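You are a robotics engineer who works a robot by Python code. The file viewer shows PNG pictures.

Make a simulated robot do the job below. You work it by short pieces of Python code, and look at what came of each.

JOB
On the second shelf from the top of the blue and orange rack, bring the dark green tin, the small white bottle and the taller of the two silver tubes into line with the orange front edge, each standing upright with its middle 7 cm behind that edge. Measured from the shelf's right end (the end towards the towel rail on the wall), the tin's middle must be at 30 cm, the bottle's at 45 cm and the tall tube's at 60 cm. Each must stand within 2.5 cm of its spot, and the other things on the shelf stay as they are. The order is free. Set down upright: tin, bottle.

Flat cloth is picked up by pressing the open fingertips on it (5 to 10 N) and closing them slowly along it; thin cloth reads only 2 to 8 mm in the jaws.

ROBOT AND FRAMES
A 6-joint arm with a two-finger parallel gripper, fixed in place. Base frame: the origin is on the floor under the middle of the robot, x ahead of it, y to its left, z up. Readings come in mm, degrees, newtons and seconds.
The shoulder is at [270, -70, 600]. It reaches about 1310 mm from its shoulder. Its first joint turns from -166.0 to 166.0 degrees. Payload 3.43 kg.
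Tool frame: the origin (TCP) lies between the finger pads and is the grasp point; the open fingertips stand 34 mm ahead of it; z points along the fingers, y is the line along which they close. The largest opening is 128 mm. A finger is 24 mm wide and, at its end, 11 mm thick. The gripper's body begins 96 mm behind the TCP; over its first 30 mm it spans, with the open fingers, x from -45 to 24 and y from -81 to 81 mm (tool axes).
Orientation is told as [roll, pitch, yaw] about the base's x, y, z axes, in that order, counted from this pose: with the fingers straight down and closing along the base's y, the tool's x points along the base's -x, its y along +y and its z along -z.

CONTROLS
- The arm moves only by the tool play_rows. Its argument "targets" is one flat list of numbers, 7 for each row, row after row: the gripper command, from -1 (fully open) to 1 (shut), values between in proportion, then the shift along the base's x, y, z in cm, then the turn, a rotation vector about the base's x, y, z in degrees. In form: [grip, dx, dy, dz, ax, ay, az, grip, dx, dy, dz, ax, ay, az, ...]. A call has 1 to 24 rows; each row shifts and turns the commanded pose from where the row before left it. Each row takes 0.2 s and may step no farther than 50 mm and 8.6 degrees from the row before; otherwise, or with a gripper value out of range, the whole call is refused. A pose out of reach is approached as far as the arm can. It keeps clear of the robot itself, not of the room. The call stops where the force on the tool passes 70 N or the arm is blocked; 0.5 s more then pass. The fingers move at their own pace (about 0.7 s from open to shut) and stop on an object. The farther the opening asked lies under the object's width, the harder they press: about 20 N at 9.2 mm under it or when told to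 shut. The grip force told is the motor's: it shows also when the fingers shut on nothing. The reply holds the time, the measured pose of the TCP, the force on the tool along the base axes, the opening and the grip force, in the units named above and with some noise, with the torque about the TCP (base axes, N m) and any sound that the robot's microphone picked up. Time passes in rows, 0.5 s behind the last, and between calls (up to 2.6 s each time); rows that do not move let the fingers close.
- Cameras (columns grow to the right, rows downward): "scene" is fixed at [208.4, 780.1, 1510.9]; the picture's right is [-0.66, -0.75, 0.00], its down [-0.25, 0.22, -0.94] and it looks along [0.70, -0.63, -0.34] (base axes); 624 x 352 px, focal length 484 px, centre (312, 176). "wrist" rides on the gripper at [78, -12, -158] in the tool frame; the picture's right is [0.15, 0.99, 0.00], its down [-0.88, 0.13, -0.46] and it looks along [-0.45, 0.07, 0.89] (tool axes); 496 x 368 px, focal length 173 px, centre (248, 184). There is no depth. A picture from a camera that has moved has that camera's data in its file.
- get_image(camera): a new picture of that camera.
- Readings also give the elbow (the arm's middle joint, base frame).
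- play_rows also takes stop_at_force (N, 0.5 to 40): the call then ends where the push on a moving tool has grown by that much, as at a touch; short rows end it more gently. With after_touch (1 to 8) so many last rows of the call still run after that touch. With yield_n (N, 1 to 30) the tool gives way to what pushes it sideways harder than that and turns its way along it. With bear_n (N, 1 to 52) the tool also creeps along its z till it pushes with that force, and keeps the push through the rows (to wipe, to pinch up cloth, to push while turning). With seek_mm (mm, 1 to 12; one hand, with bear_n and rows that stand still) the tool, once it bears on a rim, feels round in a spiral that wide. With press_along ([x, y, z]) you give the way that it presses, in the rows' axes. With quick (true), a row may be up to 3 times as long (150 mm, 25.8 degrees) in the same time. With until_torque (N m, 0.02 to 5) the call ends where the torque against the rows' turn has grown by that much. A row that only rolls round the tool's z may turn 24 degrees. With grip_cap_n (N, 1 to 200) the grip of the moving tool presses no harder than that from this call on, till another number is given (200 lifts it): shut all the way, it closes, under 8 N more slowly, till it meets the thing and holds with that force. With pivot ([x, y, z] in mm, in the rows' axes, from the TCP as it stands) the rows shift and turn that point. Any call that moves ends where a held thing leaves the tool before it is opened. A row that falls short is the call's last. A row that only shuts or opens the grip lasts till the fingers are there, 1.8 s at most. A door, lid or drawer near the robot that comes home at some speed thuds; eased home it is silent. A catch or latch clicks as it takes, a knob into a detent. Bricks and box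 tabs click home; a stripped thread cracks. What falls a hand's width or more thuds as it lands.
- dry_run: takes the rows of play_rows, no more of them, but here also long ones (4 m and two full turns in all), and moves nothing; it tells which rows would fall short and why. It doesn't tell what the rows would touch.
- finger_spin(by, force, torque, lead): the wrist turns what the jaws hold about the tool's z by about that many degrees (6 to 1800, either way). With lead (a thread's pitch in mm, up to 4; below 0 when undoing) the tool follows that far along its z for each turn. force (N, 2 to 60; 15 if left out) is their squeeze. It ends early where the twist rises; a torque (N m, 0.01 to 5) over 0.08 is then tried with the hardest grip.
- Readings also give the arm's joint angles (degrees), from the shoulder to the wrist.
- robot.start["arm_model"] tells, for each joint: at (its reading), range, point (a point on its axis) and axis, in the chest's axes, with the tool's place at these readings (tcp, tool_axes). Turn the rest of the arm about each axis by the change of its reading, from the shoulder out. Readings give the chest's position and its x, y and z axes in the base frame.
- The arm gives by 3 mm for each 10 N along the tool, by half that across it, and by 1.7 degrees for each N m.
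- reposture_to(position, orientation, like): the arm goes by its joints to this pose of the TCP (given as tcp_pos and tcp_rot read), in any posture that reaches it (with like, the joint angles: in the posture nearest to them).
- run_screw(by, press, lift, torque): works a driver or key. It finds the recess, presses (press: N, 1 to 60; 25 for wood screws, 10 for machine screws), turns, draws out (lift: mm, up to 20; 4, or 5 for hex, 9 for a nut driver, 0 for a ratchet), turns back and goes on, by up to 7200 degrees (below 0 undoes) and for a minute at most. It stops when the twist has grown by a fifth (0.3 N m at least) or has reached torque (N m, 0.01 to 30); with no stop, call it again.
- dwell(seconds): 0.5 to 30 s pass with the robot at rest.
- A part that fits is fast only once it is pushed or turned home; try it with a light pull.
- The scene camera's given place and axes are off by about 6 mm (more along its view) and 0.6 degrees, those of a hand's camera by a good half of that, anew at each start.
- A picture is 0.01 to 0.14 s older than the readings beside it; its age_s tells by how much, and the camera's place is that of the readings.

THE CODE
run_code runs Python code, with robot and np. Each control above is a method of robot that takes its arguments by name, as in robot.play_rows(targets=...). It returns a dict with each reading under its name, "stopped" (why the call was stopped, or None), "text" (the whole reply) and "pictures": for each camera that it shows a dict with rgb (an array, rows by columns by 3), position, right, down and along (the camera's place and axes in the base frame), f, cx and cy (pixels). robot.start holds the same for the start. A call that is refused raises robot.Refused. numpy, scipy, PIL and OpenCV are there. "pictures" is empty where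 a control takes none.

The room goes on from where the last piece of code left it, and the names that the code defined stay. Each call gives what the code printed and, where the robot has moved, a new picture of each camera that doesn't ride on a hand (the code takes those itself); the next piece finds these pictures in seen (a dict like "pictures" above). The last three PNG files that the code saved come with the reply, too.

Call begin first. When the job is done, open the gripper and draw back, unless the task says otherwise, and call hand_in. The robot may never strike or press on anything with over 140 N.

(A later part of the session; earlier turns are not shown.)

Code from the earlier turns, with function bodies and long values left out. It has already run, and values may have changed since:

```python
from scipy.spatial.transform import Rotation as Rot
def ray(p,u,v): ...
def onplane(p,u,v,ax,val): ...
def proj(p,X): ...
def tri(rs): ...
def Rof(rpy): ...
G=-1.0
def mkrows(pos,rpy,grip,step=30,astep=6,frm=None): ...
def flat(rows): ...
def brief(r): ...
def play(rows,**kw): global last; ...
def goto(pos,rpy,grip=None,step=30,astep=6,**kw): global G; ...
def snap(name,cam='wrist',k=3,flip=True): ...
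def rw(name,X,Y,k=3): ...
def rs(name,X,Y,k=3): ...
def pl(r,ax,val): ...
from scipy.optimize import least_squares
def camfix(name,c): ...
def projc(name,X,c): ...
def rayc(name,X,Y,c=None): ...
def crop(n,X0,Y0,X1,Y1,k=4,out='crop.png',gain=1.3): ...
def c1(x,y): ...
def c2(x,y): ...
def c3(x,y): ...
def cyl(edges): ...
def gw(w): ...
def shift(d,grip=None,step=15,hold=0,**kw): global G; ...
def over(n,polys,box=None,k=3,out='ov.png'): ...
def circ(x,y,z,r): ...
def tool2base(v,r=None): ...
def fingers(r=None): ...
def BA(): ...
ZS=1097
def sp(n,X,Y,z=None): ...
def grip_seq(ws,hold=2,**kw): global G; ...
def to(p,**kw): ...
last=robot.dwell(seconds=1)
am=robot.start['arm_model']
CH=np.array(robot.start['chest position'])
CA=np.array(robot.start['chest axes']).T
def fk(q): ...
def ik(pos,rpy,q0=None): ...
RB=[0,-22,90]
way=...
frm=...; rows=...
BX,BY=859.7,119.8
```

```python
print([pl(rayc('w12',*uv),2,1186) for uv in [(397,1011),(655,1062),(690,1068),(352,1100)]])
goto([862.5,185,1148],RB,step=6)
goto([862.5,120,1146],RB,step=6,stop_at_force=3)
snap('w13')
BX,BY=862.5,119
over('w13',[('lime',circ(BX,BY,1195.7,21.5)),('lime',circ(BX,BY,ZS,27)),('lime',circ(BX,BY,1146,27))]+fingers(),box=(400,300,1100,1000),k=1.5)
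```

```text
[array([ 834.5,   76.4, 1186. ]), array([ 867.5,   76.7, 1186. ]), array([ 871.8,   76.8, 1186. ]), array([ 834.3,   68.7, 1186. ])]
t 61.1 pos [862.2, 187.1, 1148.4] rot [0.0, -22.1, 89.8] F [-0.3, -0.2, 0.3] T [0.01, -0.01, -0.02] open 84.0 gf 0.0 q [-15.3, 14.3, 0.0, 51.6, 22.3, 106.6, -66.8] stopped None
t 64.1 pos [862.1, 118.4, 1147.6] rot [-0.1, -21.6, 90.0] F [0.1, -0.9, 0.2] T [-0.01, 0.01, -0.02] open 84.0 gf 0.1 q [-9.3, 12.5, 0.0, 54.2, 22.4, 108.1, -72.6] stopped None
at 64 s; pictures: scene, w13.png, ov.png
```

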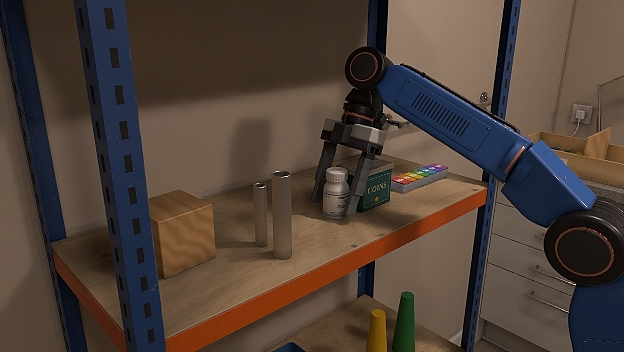

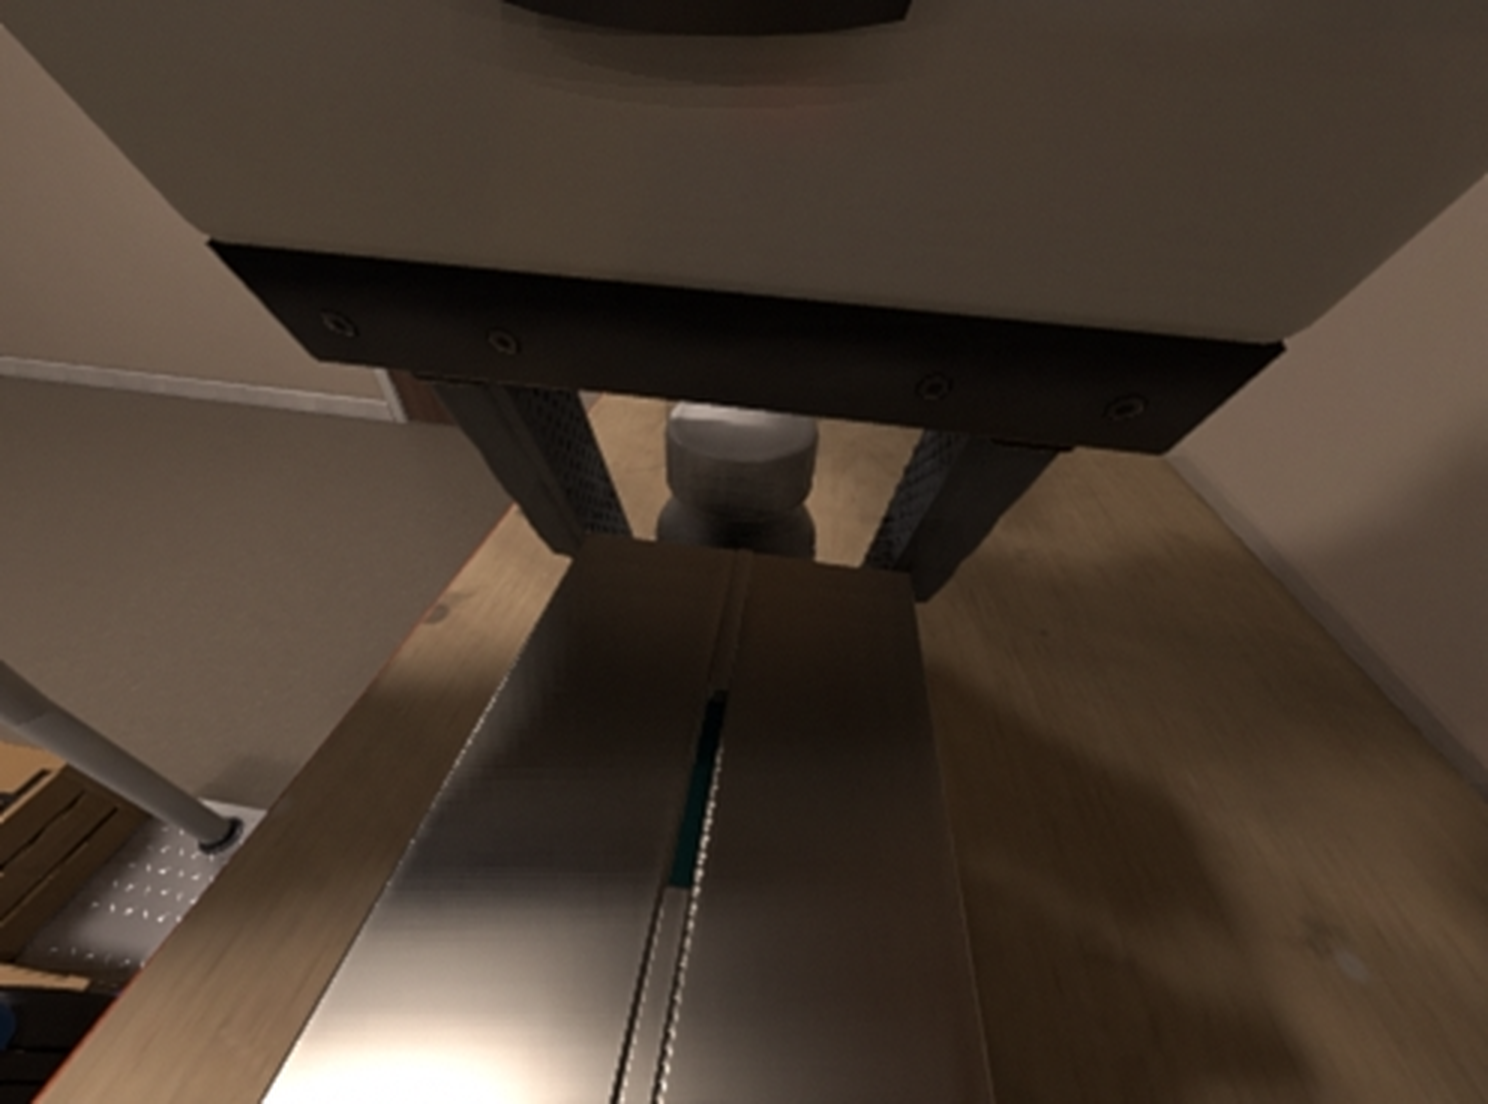

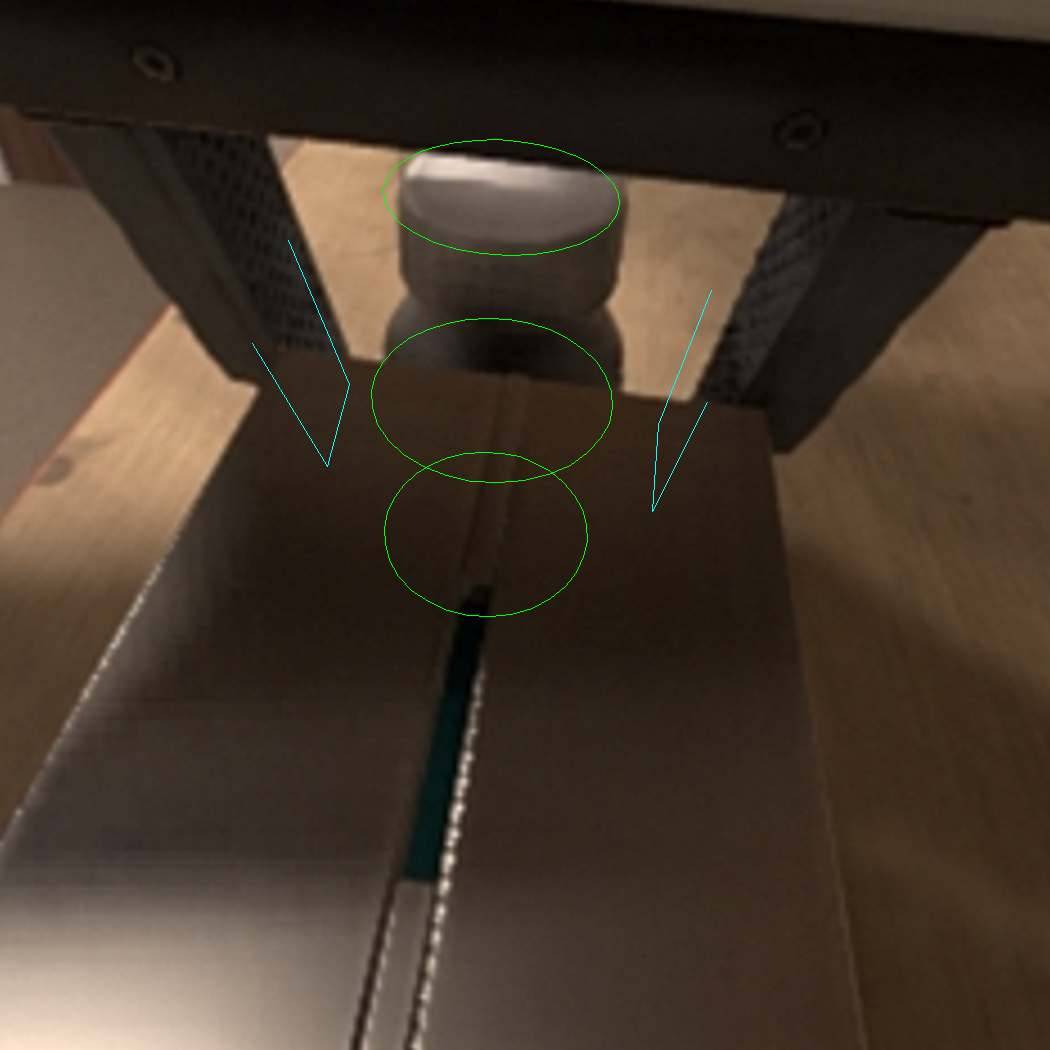

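```python
grip_seq([74,66,62,58,54,50,46,42,38],hold=3)
zpick=last['tcp_pos'][2]; ppick=np.array(last['tcp_pos'])
if 45<last['opening']<58:
    shift([0,4,12],step=4,hold=3)
snap('w14'); snap('s14','scene'); crop('s14',850,380,1250,720,3,'c1.png')
```

```text
t 67.2 pos [863.0, 118.9, 1146.8] rot [-0.4, -21.8, 90.6] F [-0.5, -0.7, 0.2] T [-0.04, -0.01, 0.02] open 51.8 gf 20.1 q [-9.2, 12.3, 0.0, 54.5, 22.6, 107.9, -73.3] stopped None
   > mean force: [0.08, -0.08, 0.06]
t 68.7 pos [861.3, 122.4, 1158.3] rot [-0.4, -21.8, 90.6] F [0.1, -0.1, -1.4] T [0.01, 0.01, 0.01] open 51.8 gf 20.2 q [-9.6, 13.2, 0.0, 51.7, 22.8, 109.5, -72.2] stopped None
   > mean force: [0.05, -0.05, -0.78]
at 69 s; pictures: scene, w14.png, s14.png, c1.png
```

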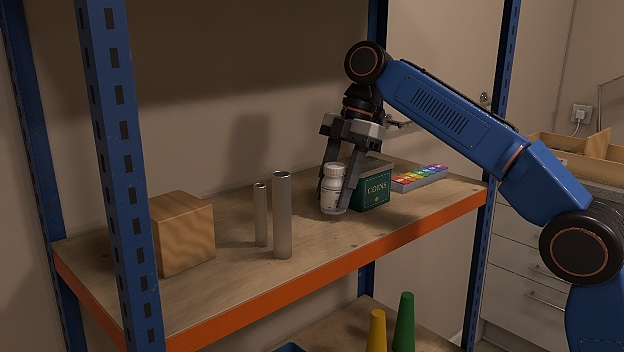

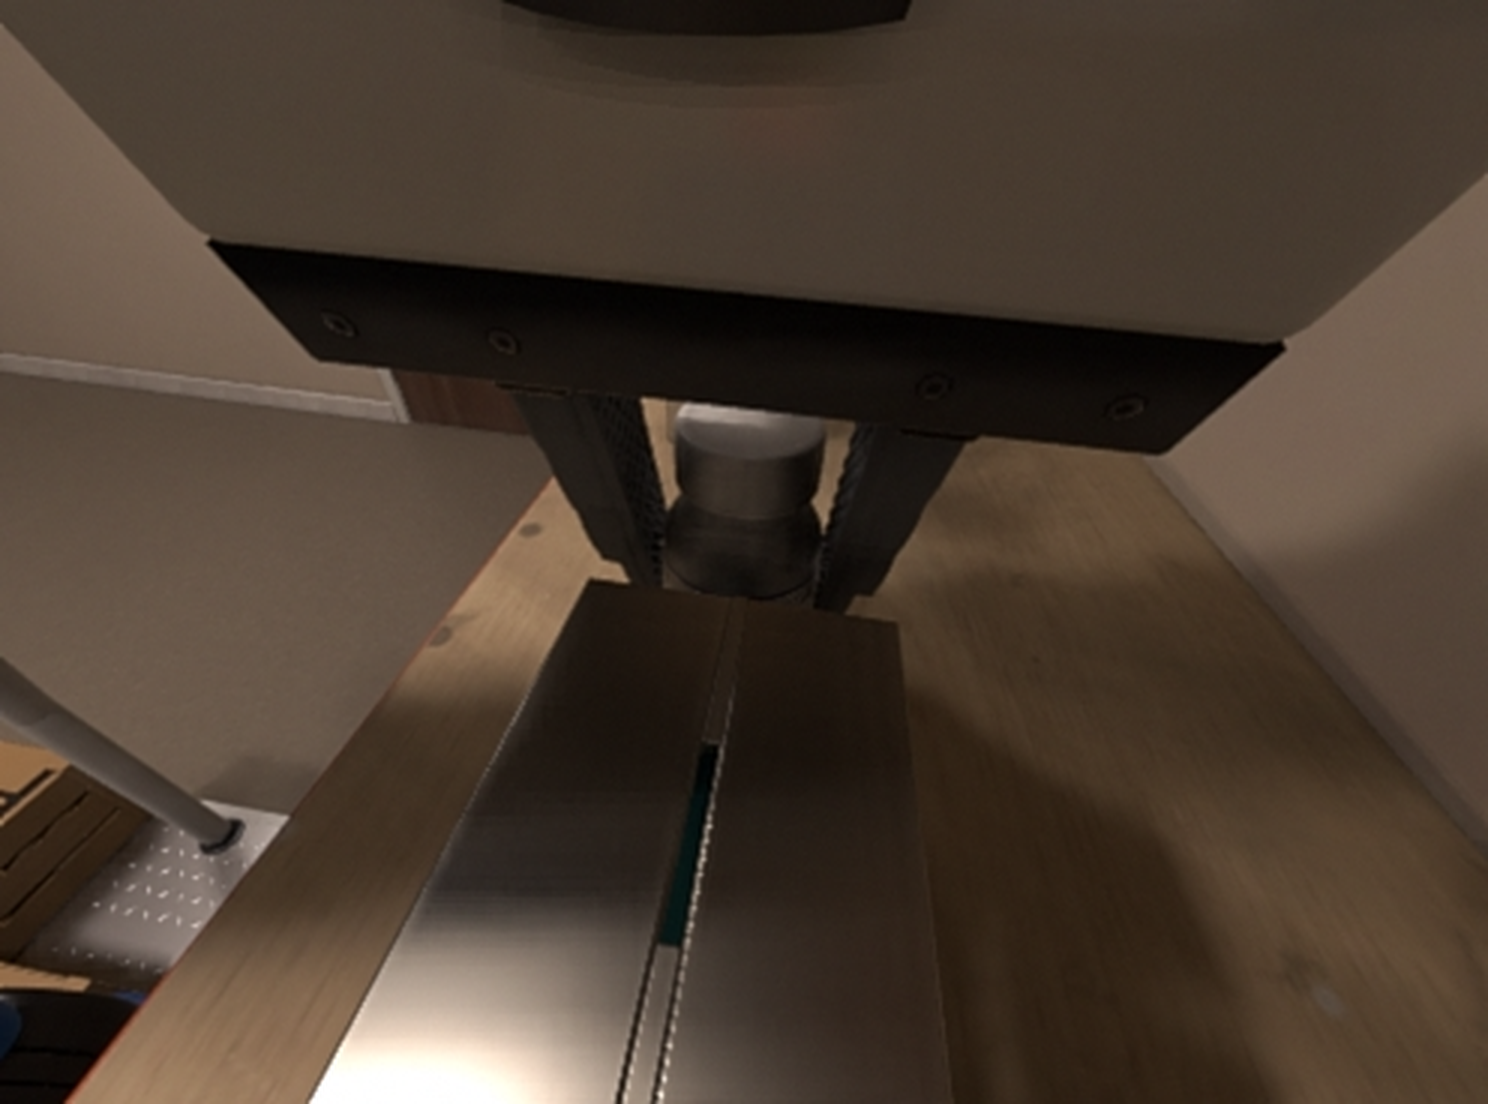

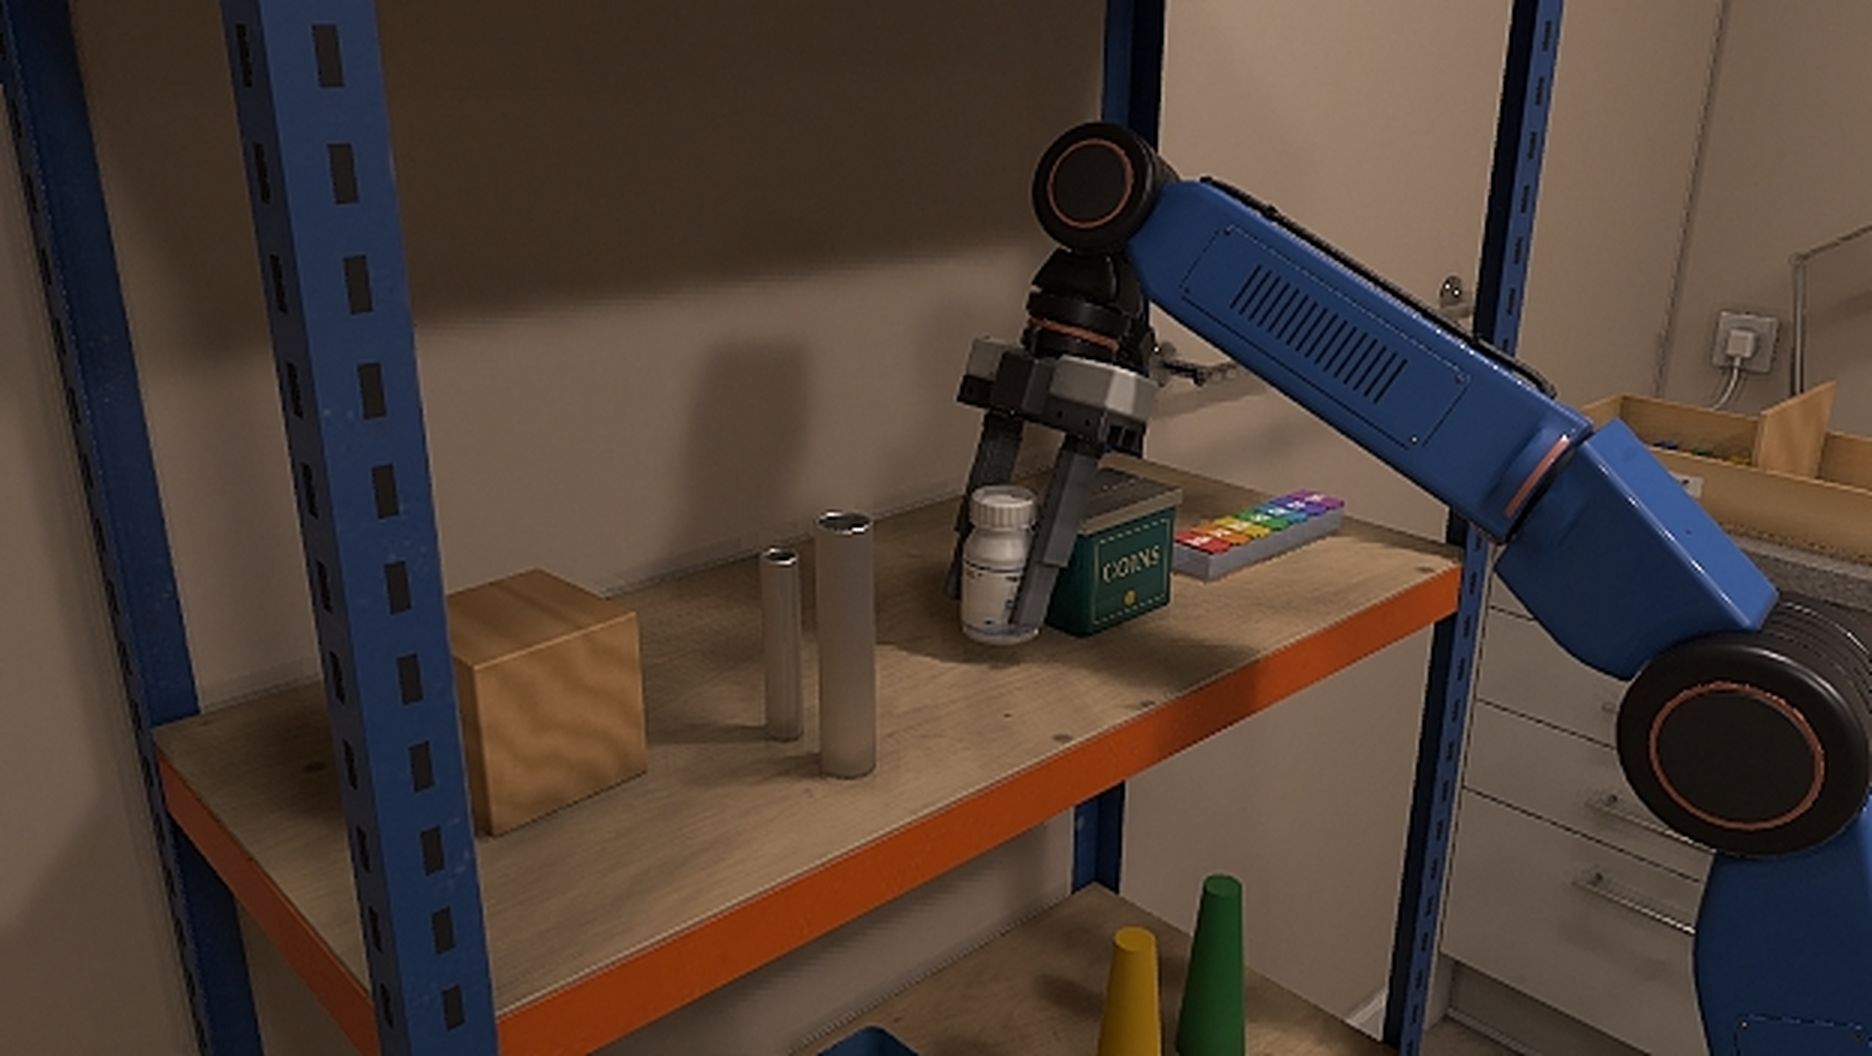

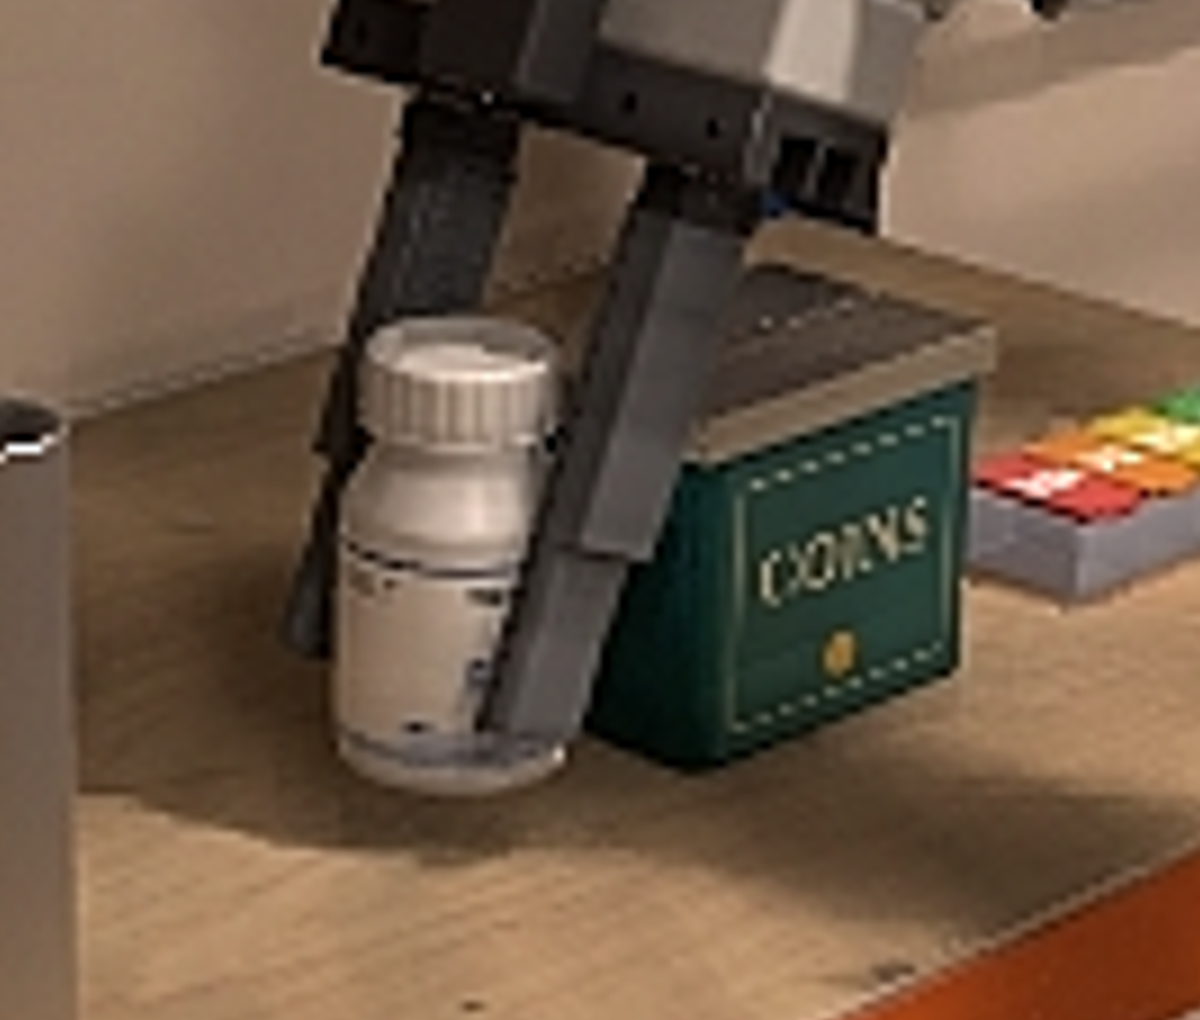

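```python
to([852,150,1162],step=8)
to([804.5,157,1160],step=8)
to([804.5,157,1152],step=4,hold=2)
shift([0,0,-9],step=0.6,stop_at_force=2.5)
last=robot.dwell(seconds=1); brief(last); print(zpick)
```

```text
t 69.9 pos [852.1, 150.7, 1163.3] rot [-0.4, -21.8, 90.6] F [0.7, 0.6, -0.8] T [-0.02, -0.02, 0.0] open 51.8 gf 19.4 q [-12.4, 13.1, 0.0, 51.3, 22.4, 109.0, -69.5] stopped None
t 71.7 pos [806.1, 155.3, 1158.8] rot [-0.4, -21.8, 90.6] F [0.0, 0.3, -1.2] T [-0.02, -0.02, 0.0] open 51.8 gf 20.0 q [-14.0, 7.4, 0.0, 59.5, 21.9, 106.1, -69.1] stopped None
t 72.8 pos [802.2, 157.5, 1151.3] rot [-0.4, -21.8, 90.6] F [0.8, -0.5, -1.7] T [0.0, -0.01, 0.01] open 51.8 gf 20.0 q [-14.2, 6.8, 0.0, 61.1, 21.8, 105.1, -69.3] stopped None
   > mean force: [-0.17, -0.38, -0.9]
t 75.7 pos [804.2, 157.8, 1147.6] rot [-0.4, -21.8, 90.6] F [0.0, -0.3, -0.7] T [-0.01, 0.01, 0.01] open 51.8 gf 20.0 q [-14.3, 6.6, 0.0, 62.1, 21.7, 104.4, -69.5] stopped stopped in row 12: the force on the tool changed by as much as was asked; the commanded pose now lies on the row's line, as far along as the tool got
   > stopped in row 12: the force on the tool changed by as much as was asked; the commanded pose now lies on the row's line, as far along as the tool got
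t 76.7 pos [804.2, 157.8, 1147.6] rot [-0.4, -21.8, 90.6] F [0.1, 0.0, -0.8] T [-0.04, 0.05, -0.06] open 51.8 gf 20.2 q [-14.3, 6.6, 0.0, 62.1, 21.7, 104.4, -69.5] stopped None
   > mean force: [0.14, -0.02, -0.87]
1146.8
at 77 s; pictures: scene
```

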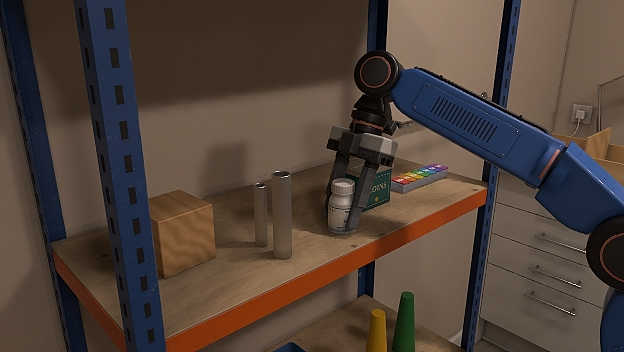

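```python
def meanF(r):
    return r.get('mean force') or [float(x) for x in r['text'].split('mean force: [')[1].split(']')[0].split(',')]
for i in range(4):
    shift([0,0,-0.6],step=0.3,hold=4)
    if meanF(last)[2]>0.3: break
if meanF(last)[2]>0.3:
    grip_seq([42,46,50,54,58,64,72,84],hold=3)
snap('w15'); snap('s15','scene'); crop('s15',850,420,1250,760,3,'c1.png')
```

```text
t 77.9 pos [804.2, 157.8, 1147.6] rot [-0.4, -21.8, 90.6] F [-0.5, 0.3, -0.6] T [0.03, 0.0, 0.01] open 51.8 gf 19.8 q [-14.3, 6.6, 0.0, 62.1, 21.7, 104.4, -69.5] stopped None
   > mean force: [0.21, 0.14, -1.01]
t 79.2 pos [803.7, 157.3, 1147.6] rot [-0.2, -21.9, 90.4] F [-0.1, 1.2, 2.4] T [0.03, 0.04, -0.01] open 51.8 gf 19.8 q [-14.2, 6.5, 0.0, 62.2, 21.8, 104.5, -69.5] stopped None
   > mean force: [-0.29, 0.53, 2.31]
t 82.8 pos [803.4, 159.0, 1146.3] rot [-0.3, -21.5, 90.5] F [0.1, 0.5, 1.5] T [0.01, 0.02, -0.03] open 83.8 gf 0.0 q [-14.3, 6.6, 0.0, 62.1, 21.5, 104.6, -69.4] stopped None
   > mean force: [-0.03, -0.02, 0.46]
at 83 s; pictures: scene, w15.png, s15.png, c1.png
```

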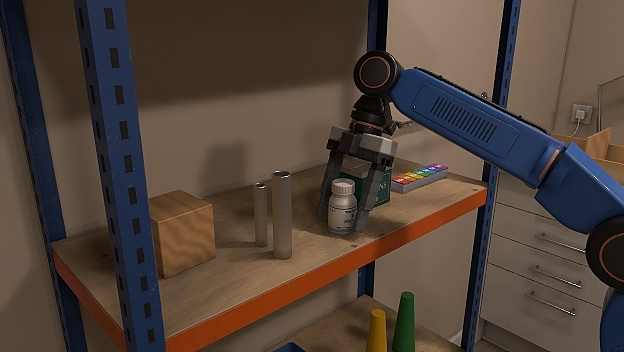

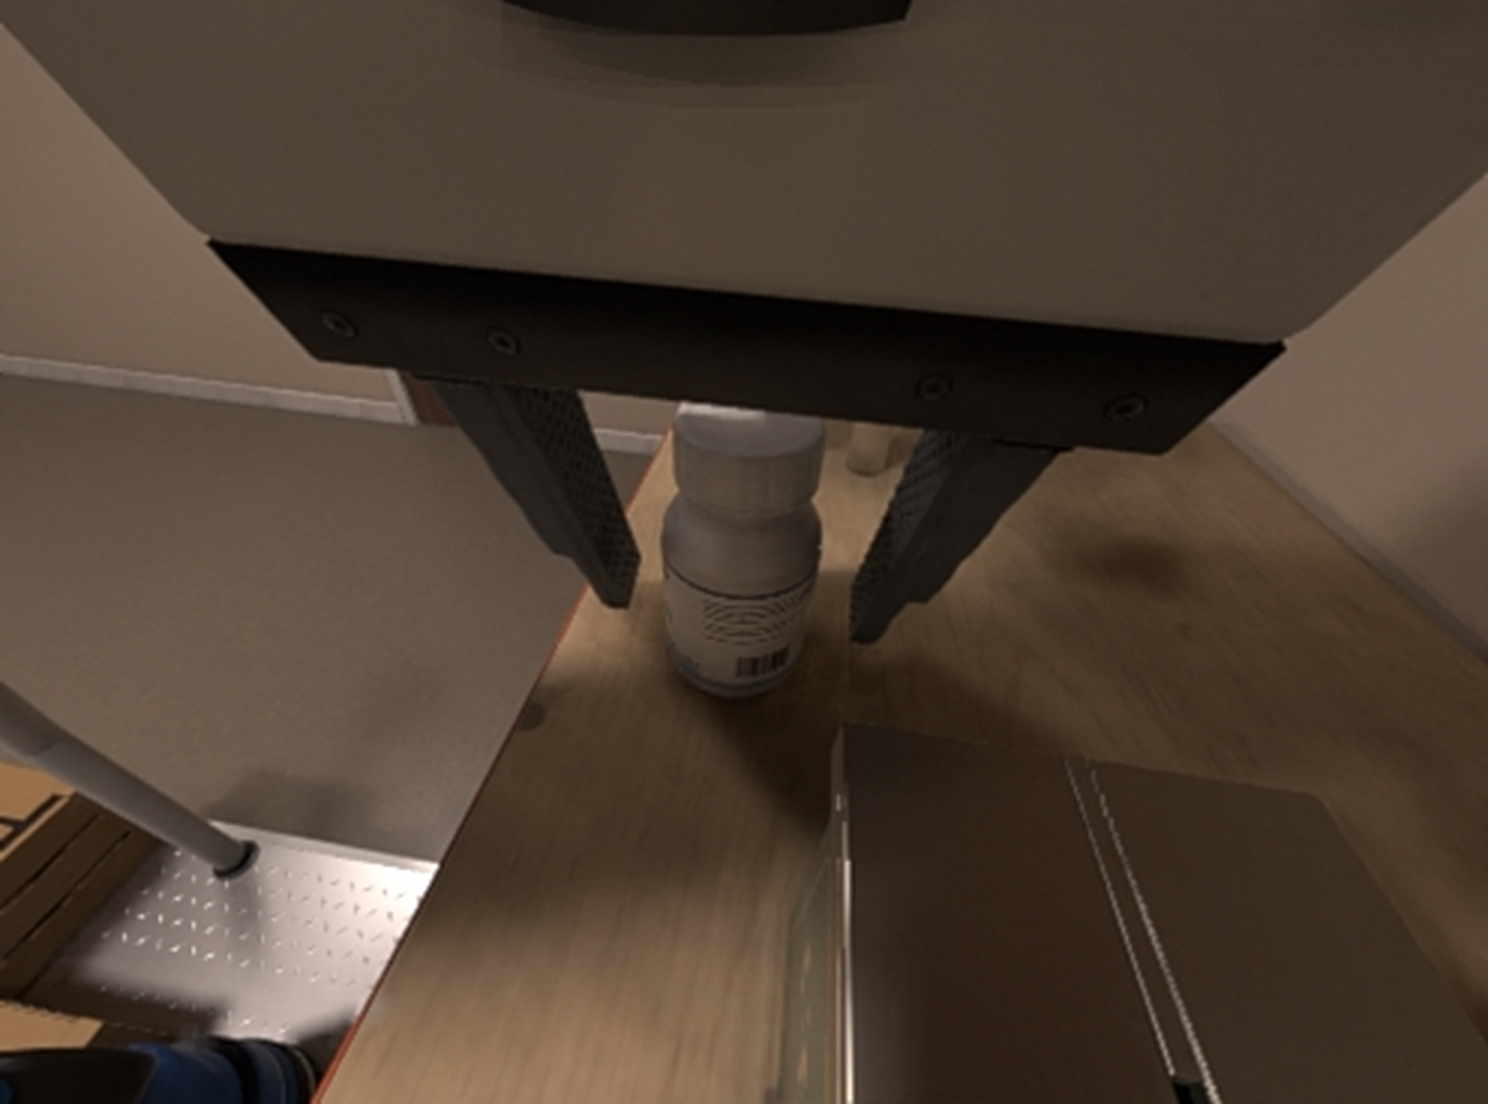

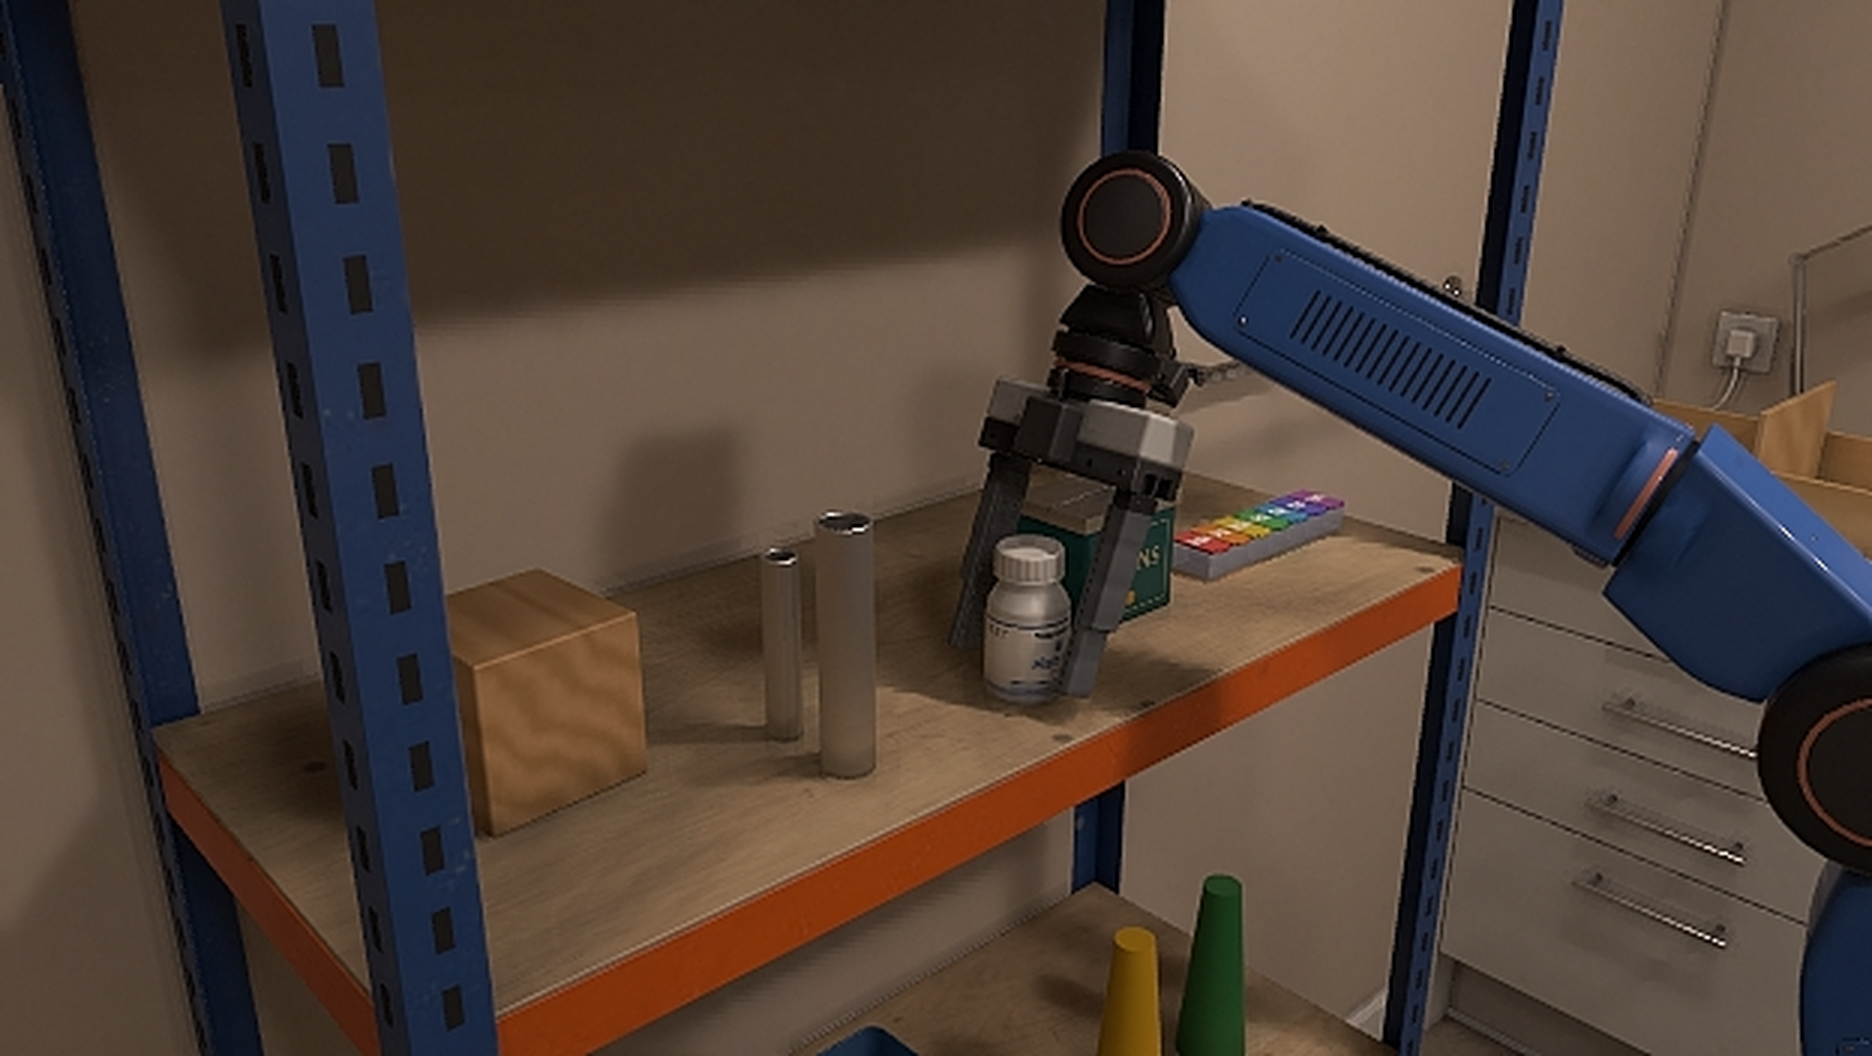

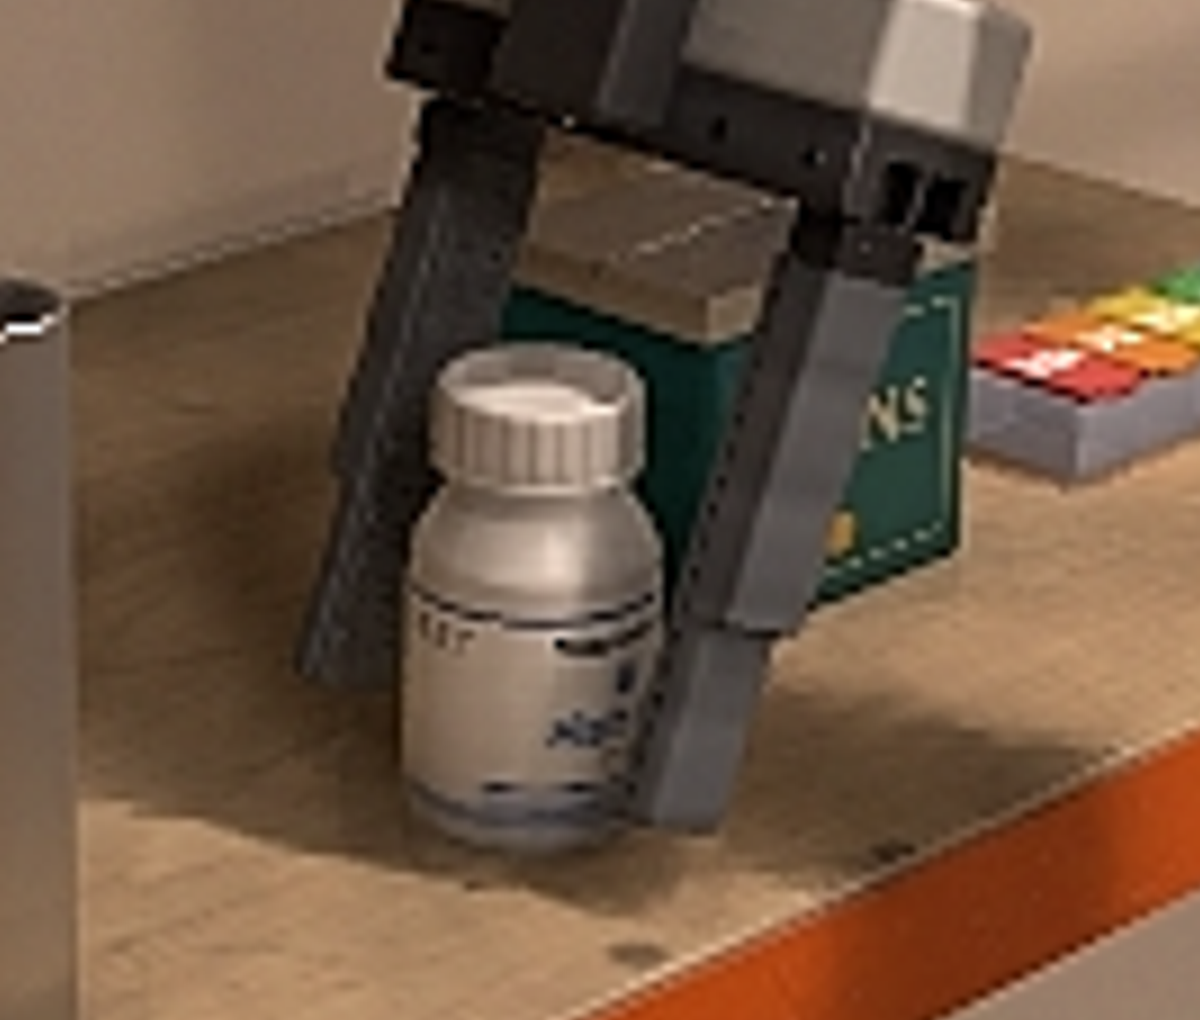

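```python
print([pl(rayc('w15',*uv),2,1186) for uv in [(843,722),(1320,795)]])
to([803.5,218,1195],step=8)
to([640,215,1200],step=15)
goto([640,100,1215],[0,-50,0],step=20,astep=5)
RT=[0,-60,0]
rows=mkrows([740,25,1200],RT,-1,step=100,astep=25)+mkrows([869,25,1135],RT,-1,step=100,frm=([740,25,1200],RT))+mkrows([803,7,1135],RT,-1,step=100,frm=([869,25,1135],RT))
print(robot.dry_run(targets=flat(rows))['text'])
for p_ in [[869,25,1135],[803,7,1135]]:
    q,e,pts=ik(p_,RT); print(q,'elbow',pts[3],'wrist',pts[5])
goto([740,25,1205],RT,-1,step=15,astep=3)
snap('w16')
```

```text
[array([ 834.4,   77.7, 1186. ]), array([ 908.8,   78.3, 1186. ])]
t 85.3 pos [803.6, 217.1, 1196.7] rot [-0.2, -21.5, 90.5] F [-0.3, -0.7, -0.4] T [-0.01, 0.02, 0.02] open 83.8 gf 0.0 q [-20.2, 12.3, 0.0, 47.8, 21.5, 110.7, -61.0] stopped None
t 87.9 pos [639.8, 213.7, 1199.5] rot [-0.3, -21.5, 90.5] F [-0.8, 0.1, 0.7] T [-0.01, 0.04, 0.01] open 83.8 gf 0.1 q [-27.7, -4.5, 0.0, 67.6, 19.6, 105.4, -55.6] stopped None
t 92.7 pos [639.2, 101.6, 1213.7] rot [0.5, -50.1, -0.3] F [-0.5, -0.3, -0.3] T [-0.03, 0.0, 0.0] open 83.8 gf 0.0 q [-44.2, -23.4, 0.0, 90.3, -33.4, 75.0, 41.6] stopped None
every row is in reach
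[-14.  -13.3   0.   97.7 -19.8  38.   22.9] elbow [ 185.1  -91.2 1168.2] wrist [ 651.6   24.9 1260.5]
[-13.7 -20.    0.  102.7 -18.8  39.5  21.6] elbow [ 121.3 -106.3 1154.1] wrist [ 585.6    6.9 1260.5]
t 95.0 pos [740.4, 24.9, 1203.8] rot [0.2, -59.9, -0.2] F [0.4, 0.0, -0.2] T [0.0, -0.02, -0.01] open 127.4 gf 0.1 q [-20.7, -23.1, 0.0, 96.0, -23.0, 51.1, 25.6] stopped None
at 95 s; pictures: scene, w16.png
```

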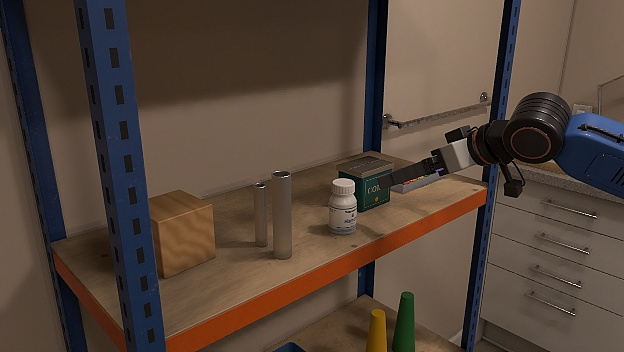

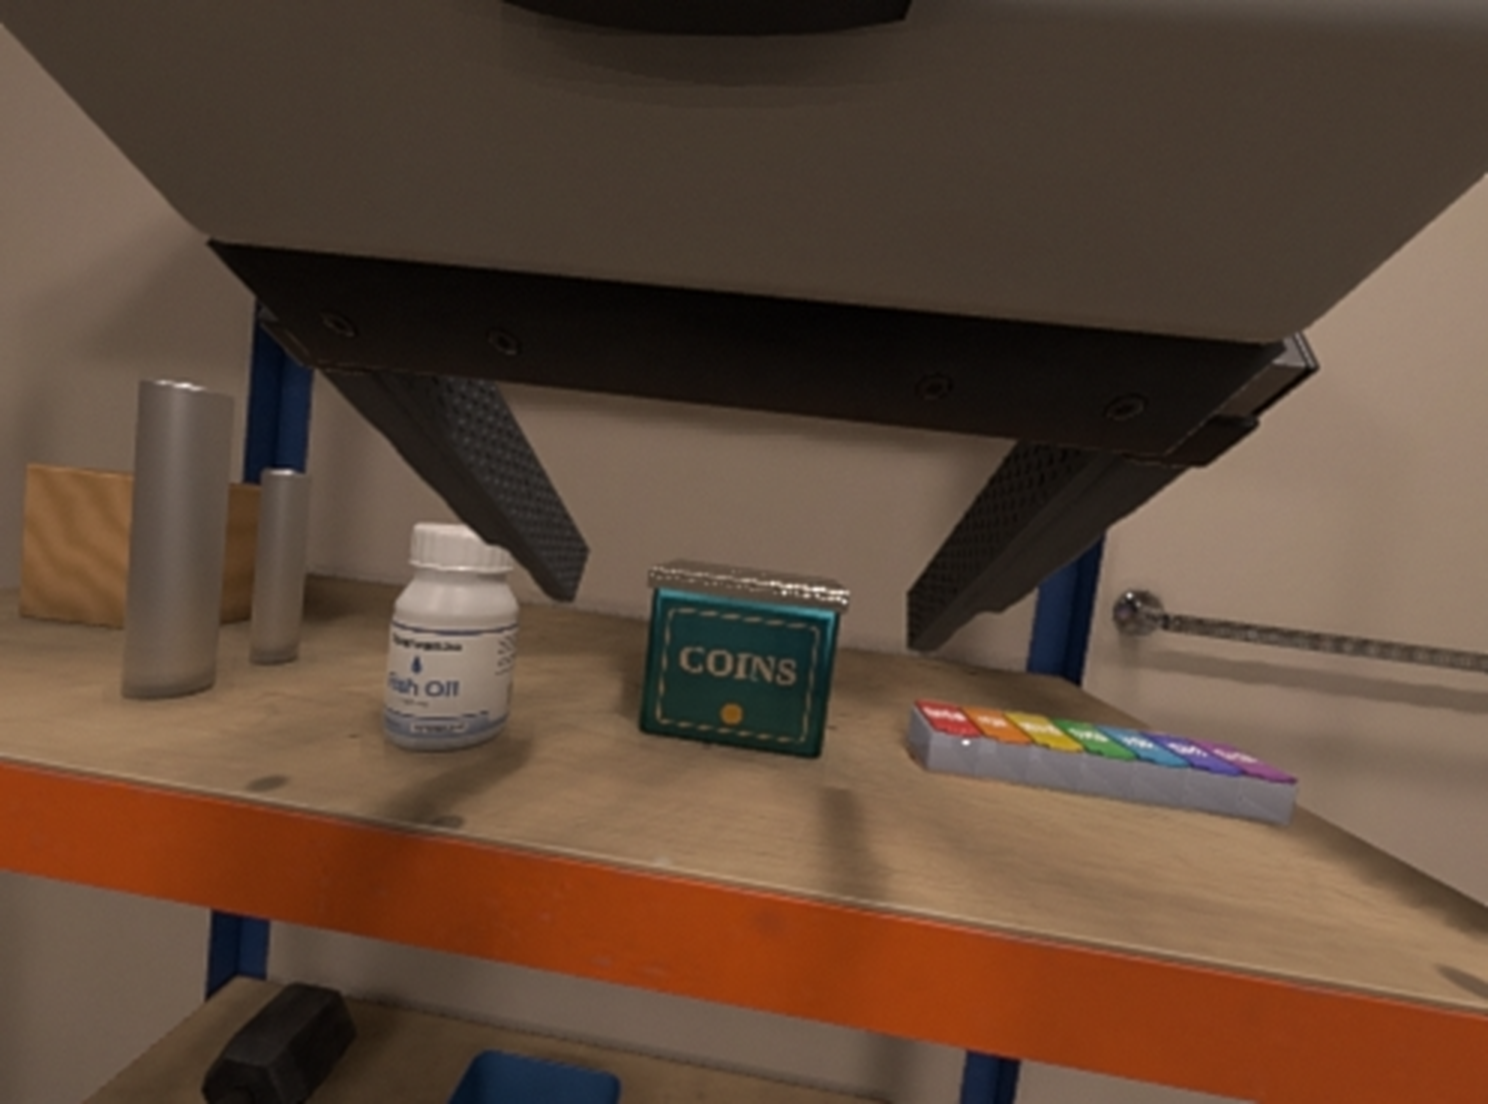

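```python
print([pl(rayc('w16',*uv),0,833.5) for uv in [(649,578),(849,598),(641,732),(821,758),(731,714)]])
goto([785,26,1170],RT,step=8)
goto([868,26,1135],RT,step=8,stop_at_force=4)
snap('w17'); snap('s17','scene')
def box(x0,x1,y0,y1,z): return [[x0,y0,z],[x0,y1,z],[x1,y1,z],[x1,y0,z],[x0,y0,z]]
over('w17',[('lime',box(833.5,907,-26,78,1174.5)),('lime',box(835,905,-23.5,75.5,ZS))]+fingers(),k=1)
```

```text
[array([ 833.5,   76.1, 1178.8]), array([ 833.5,  -27.3, 1182.2]), array([ 833.5,   71. , 1097. ]), array([ 833.5,  -24.2, 1097.8]), array([ 833.5,   24.9, 1113.8])]
t 96.9 pos [784.9, 25.7, 1169.9] rot [0.2, -60.0, -0.1] F [-0.6, 0.1, 0.7] T [-0.02, 0.03, 0.0] open 127.4 gf 0.1 q [-18.0, -20.2, 0.0, 98.3, -22.0, 45.4, 25.1] stopped None
t 101.0 pos [867.6, 26.6, 1135.5] rot [-0.4, -60.3, -0.1] F [0.6, -0.5, -0.2] T [0.01, 0.01, -0.01] open 127.4 gf 0.0 q [-14.7, -13.4, 0.0, 97.6, -21.7, 38.4, 24.7] stopped None
at 101 s; pictures: scene, w17.png, s17.png, ov.png
```

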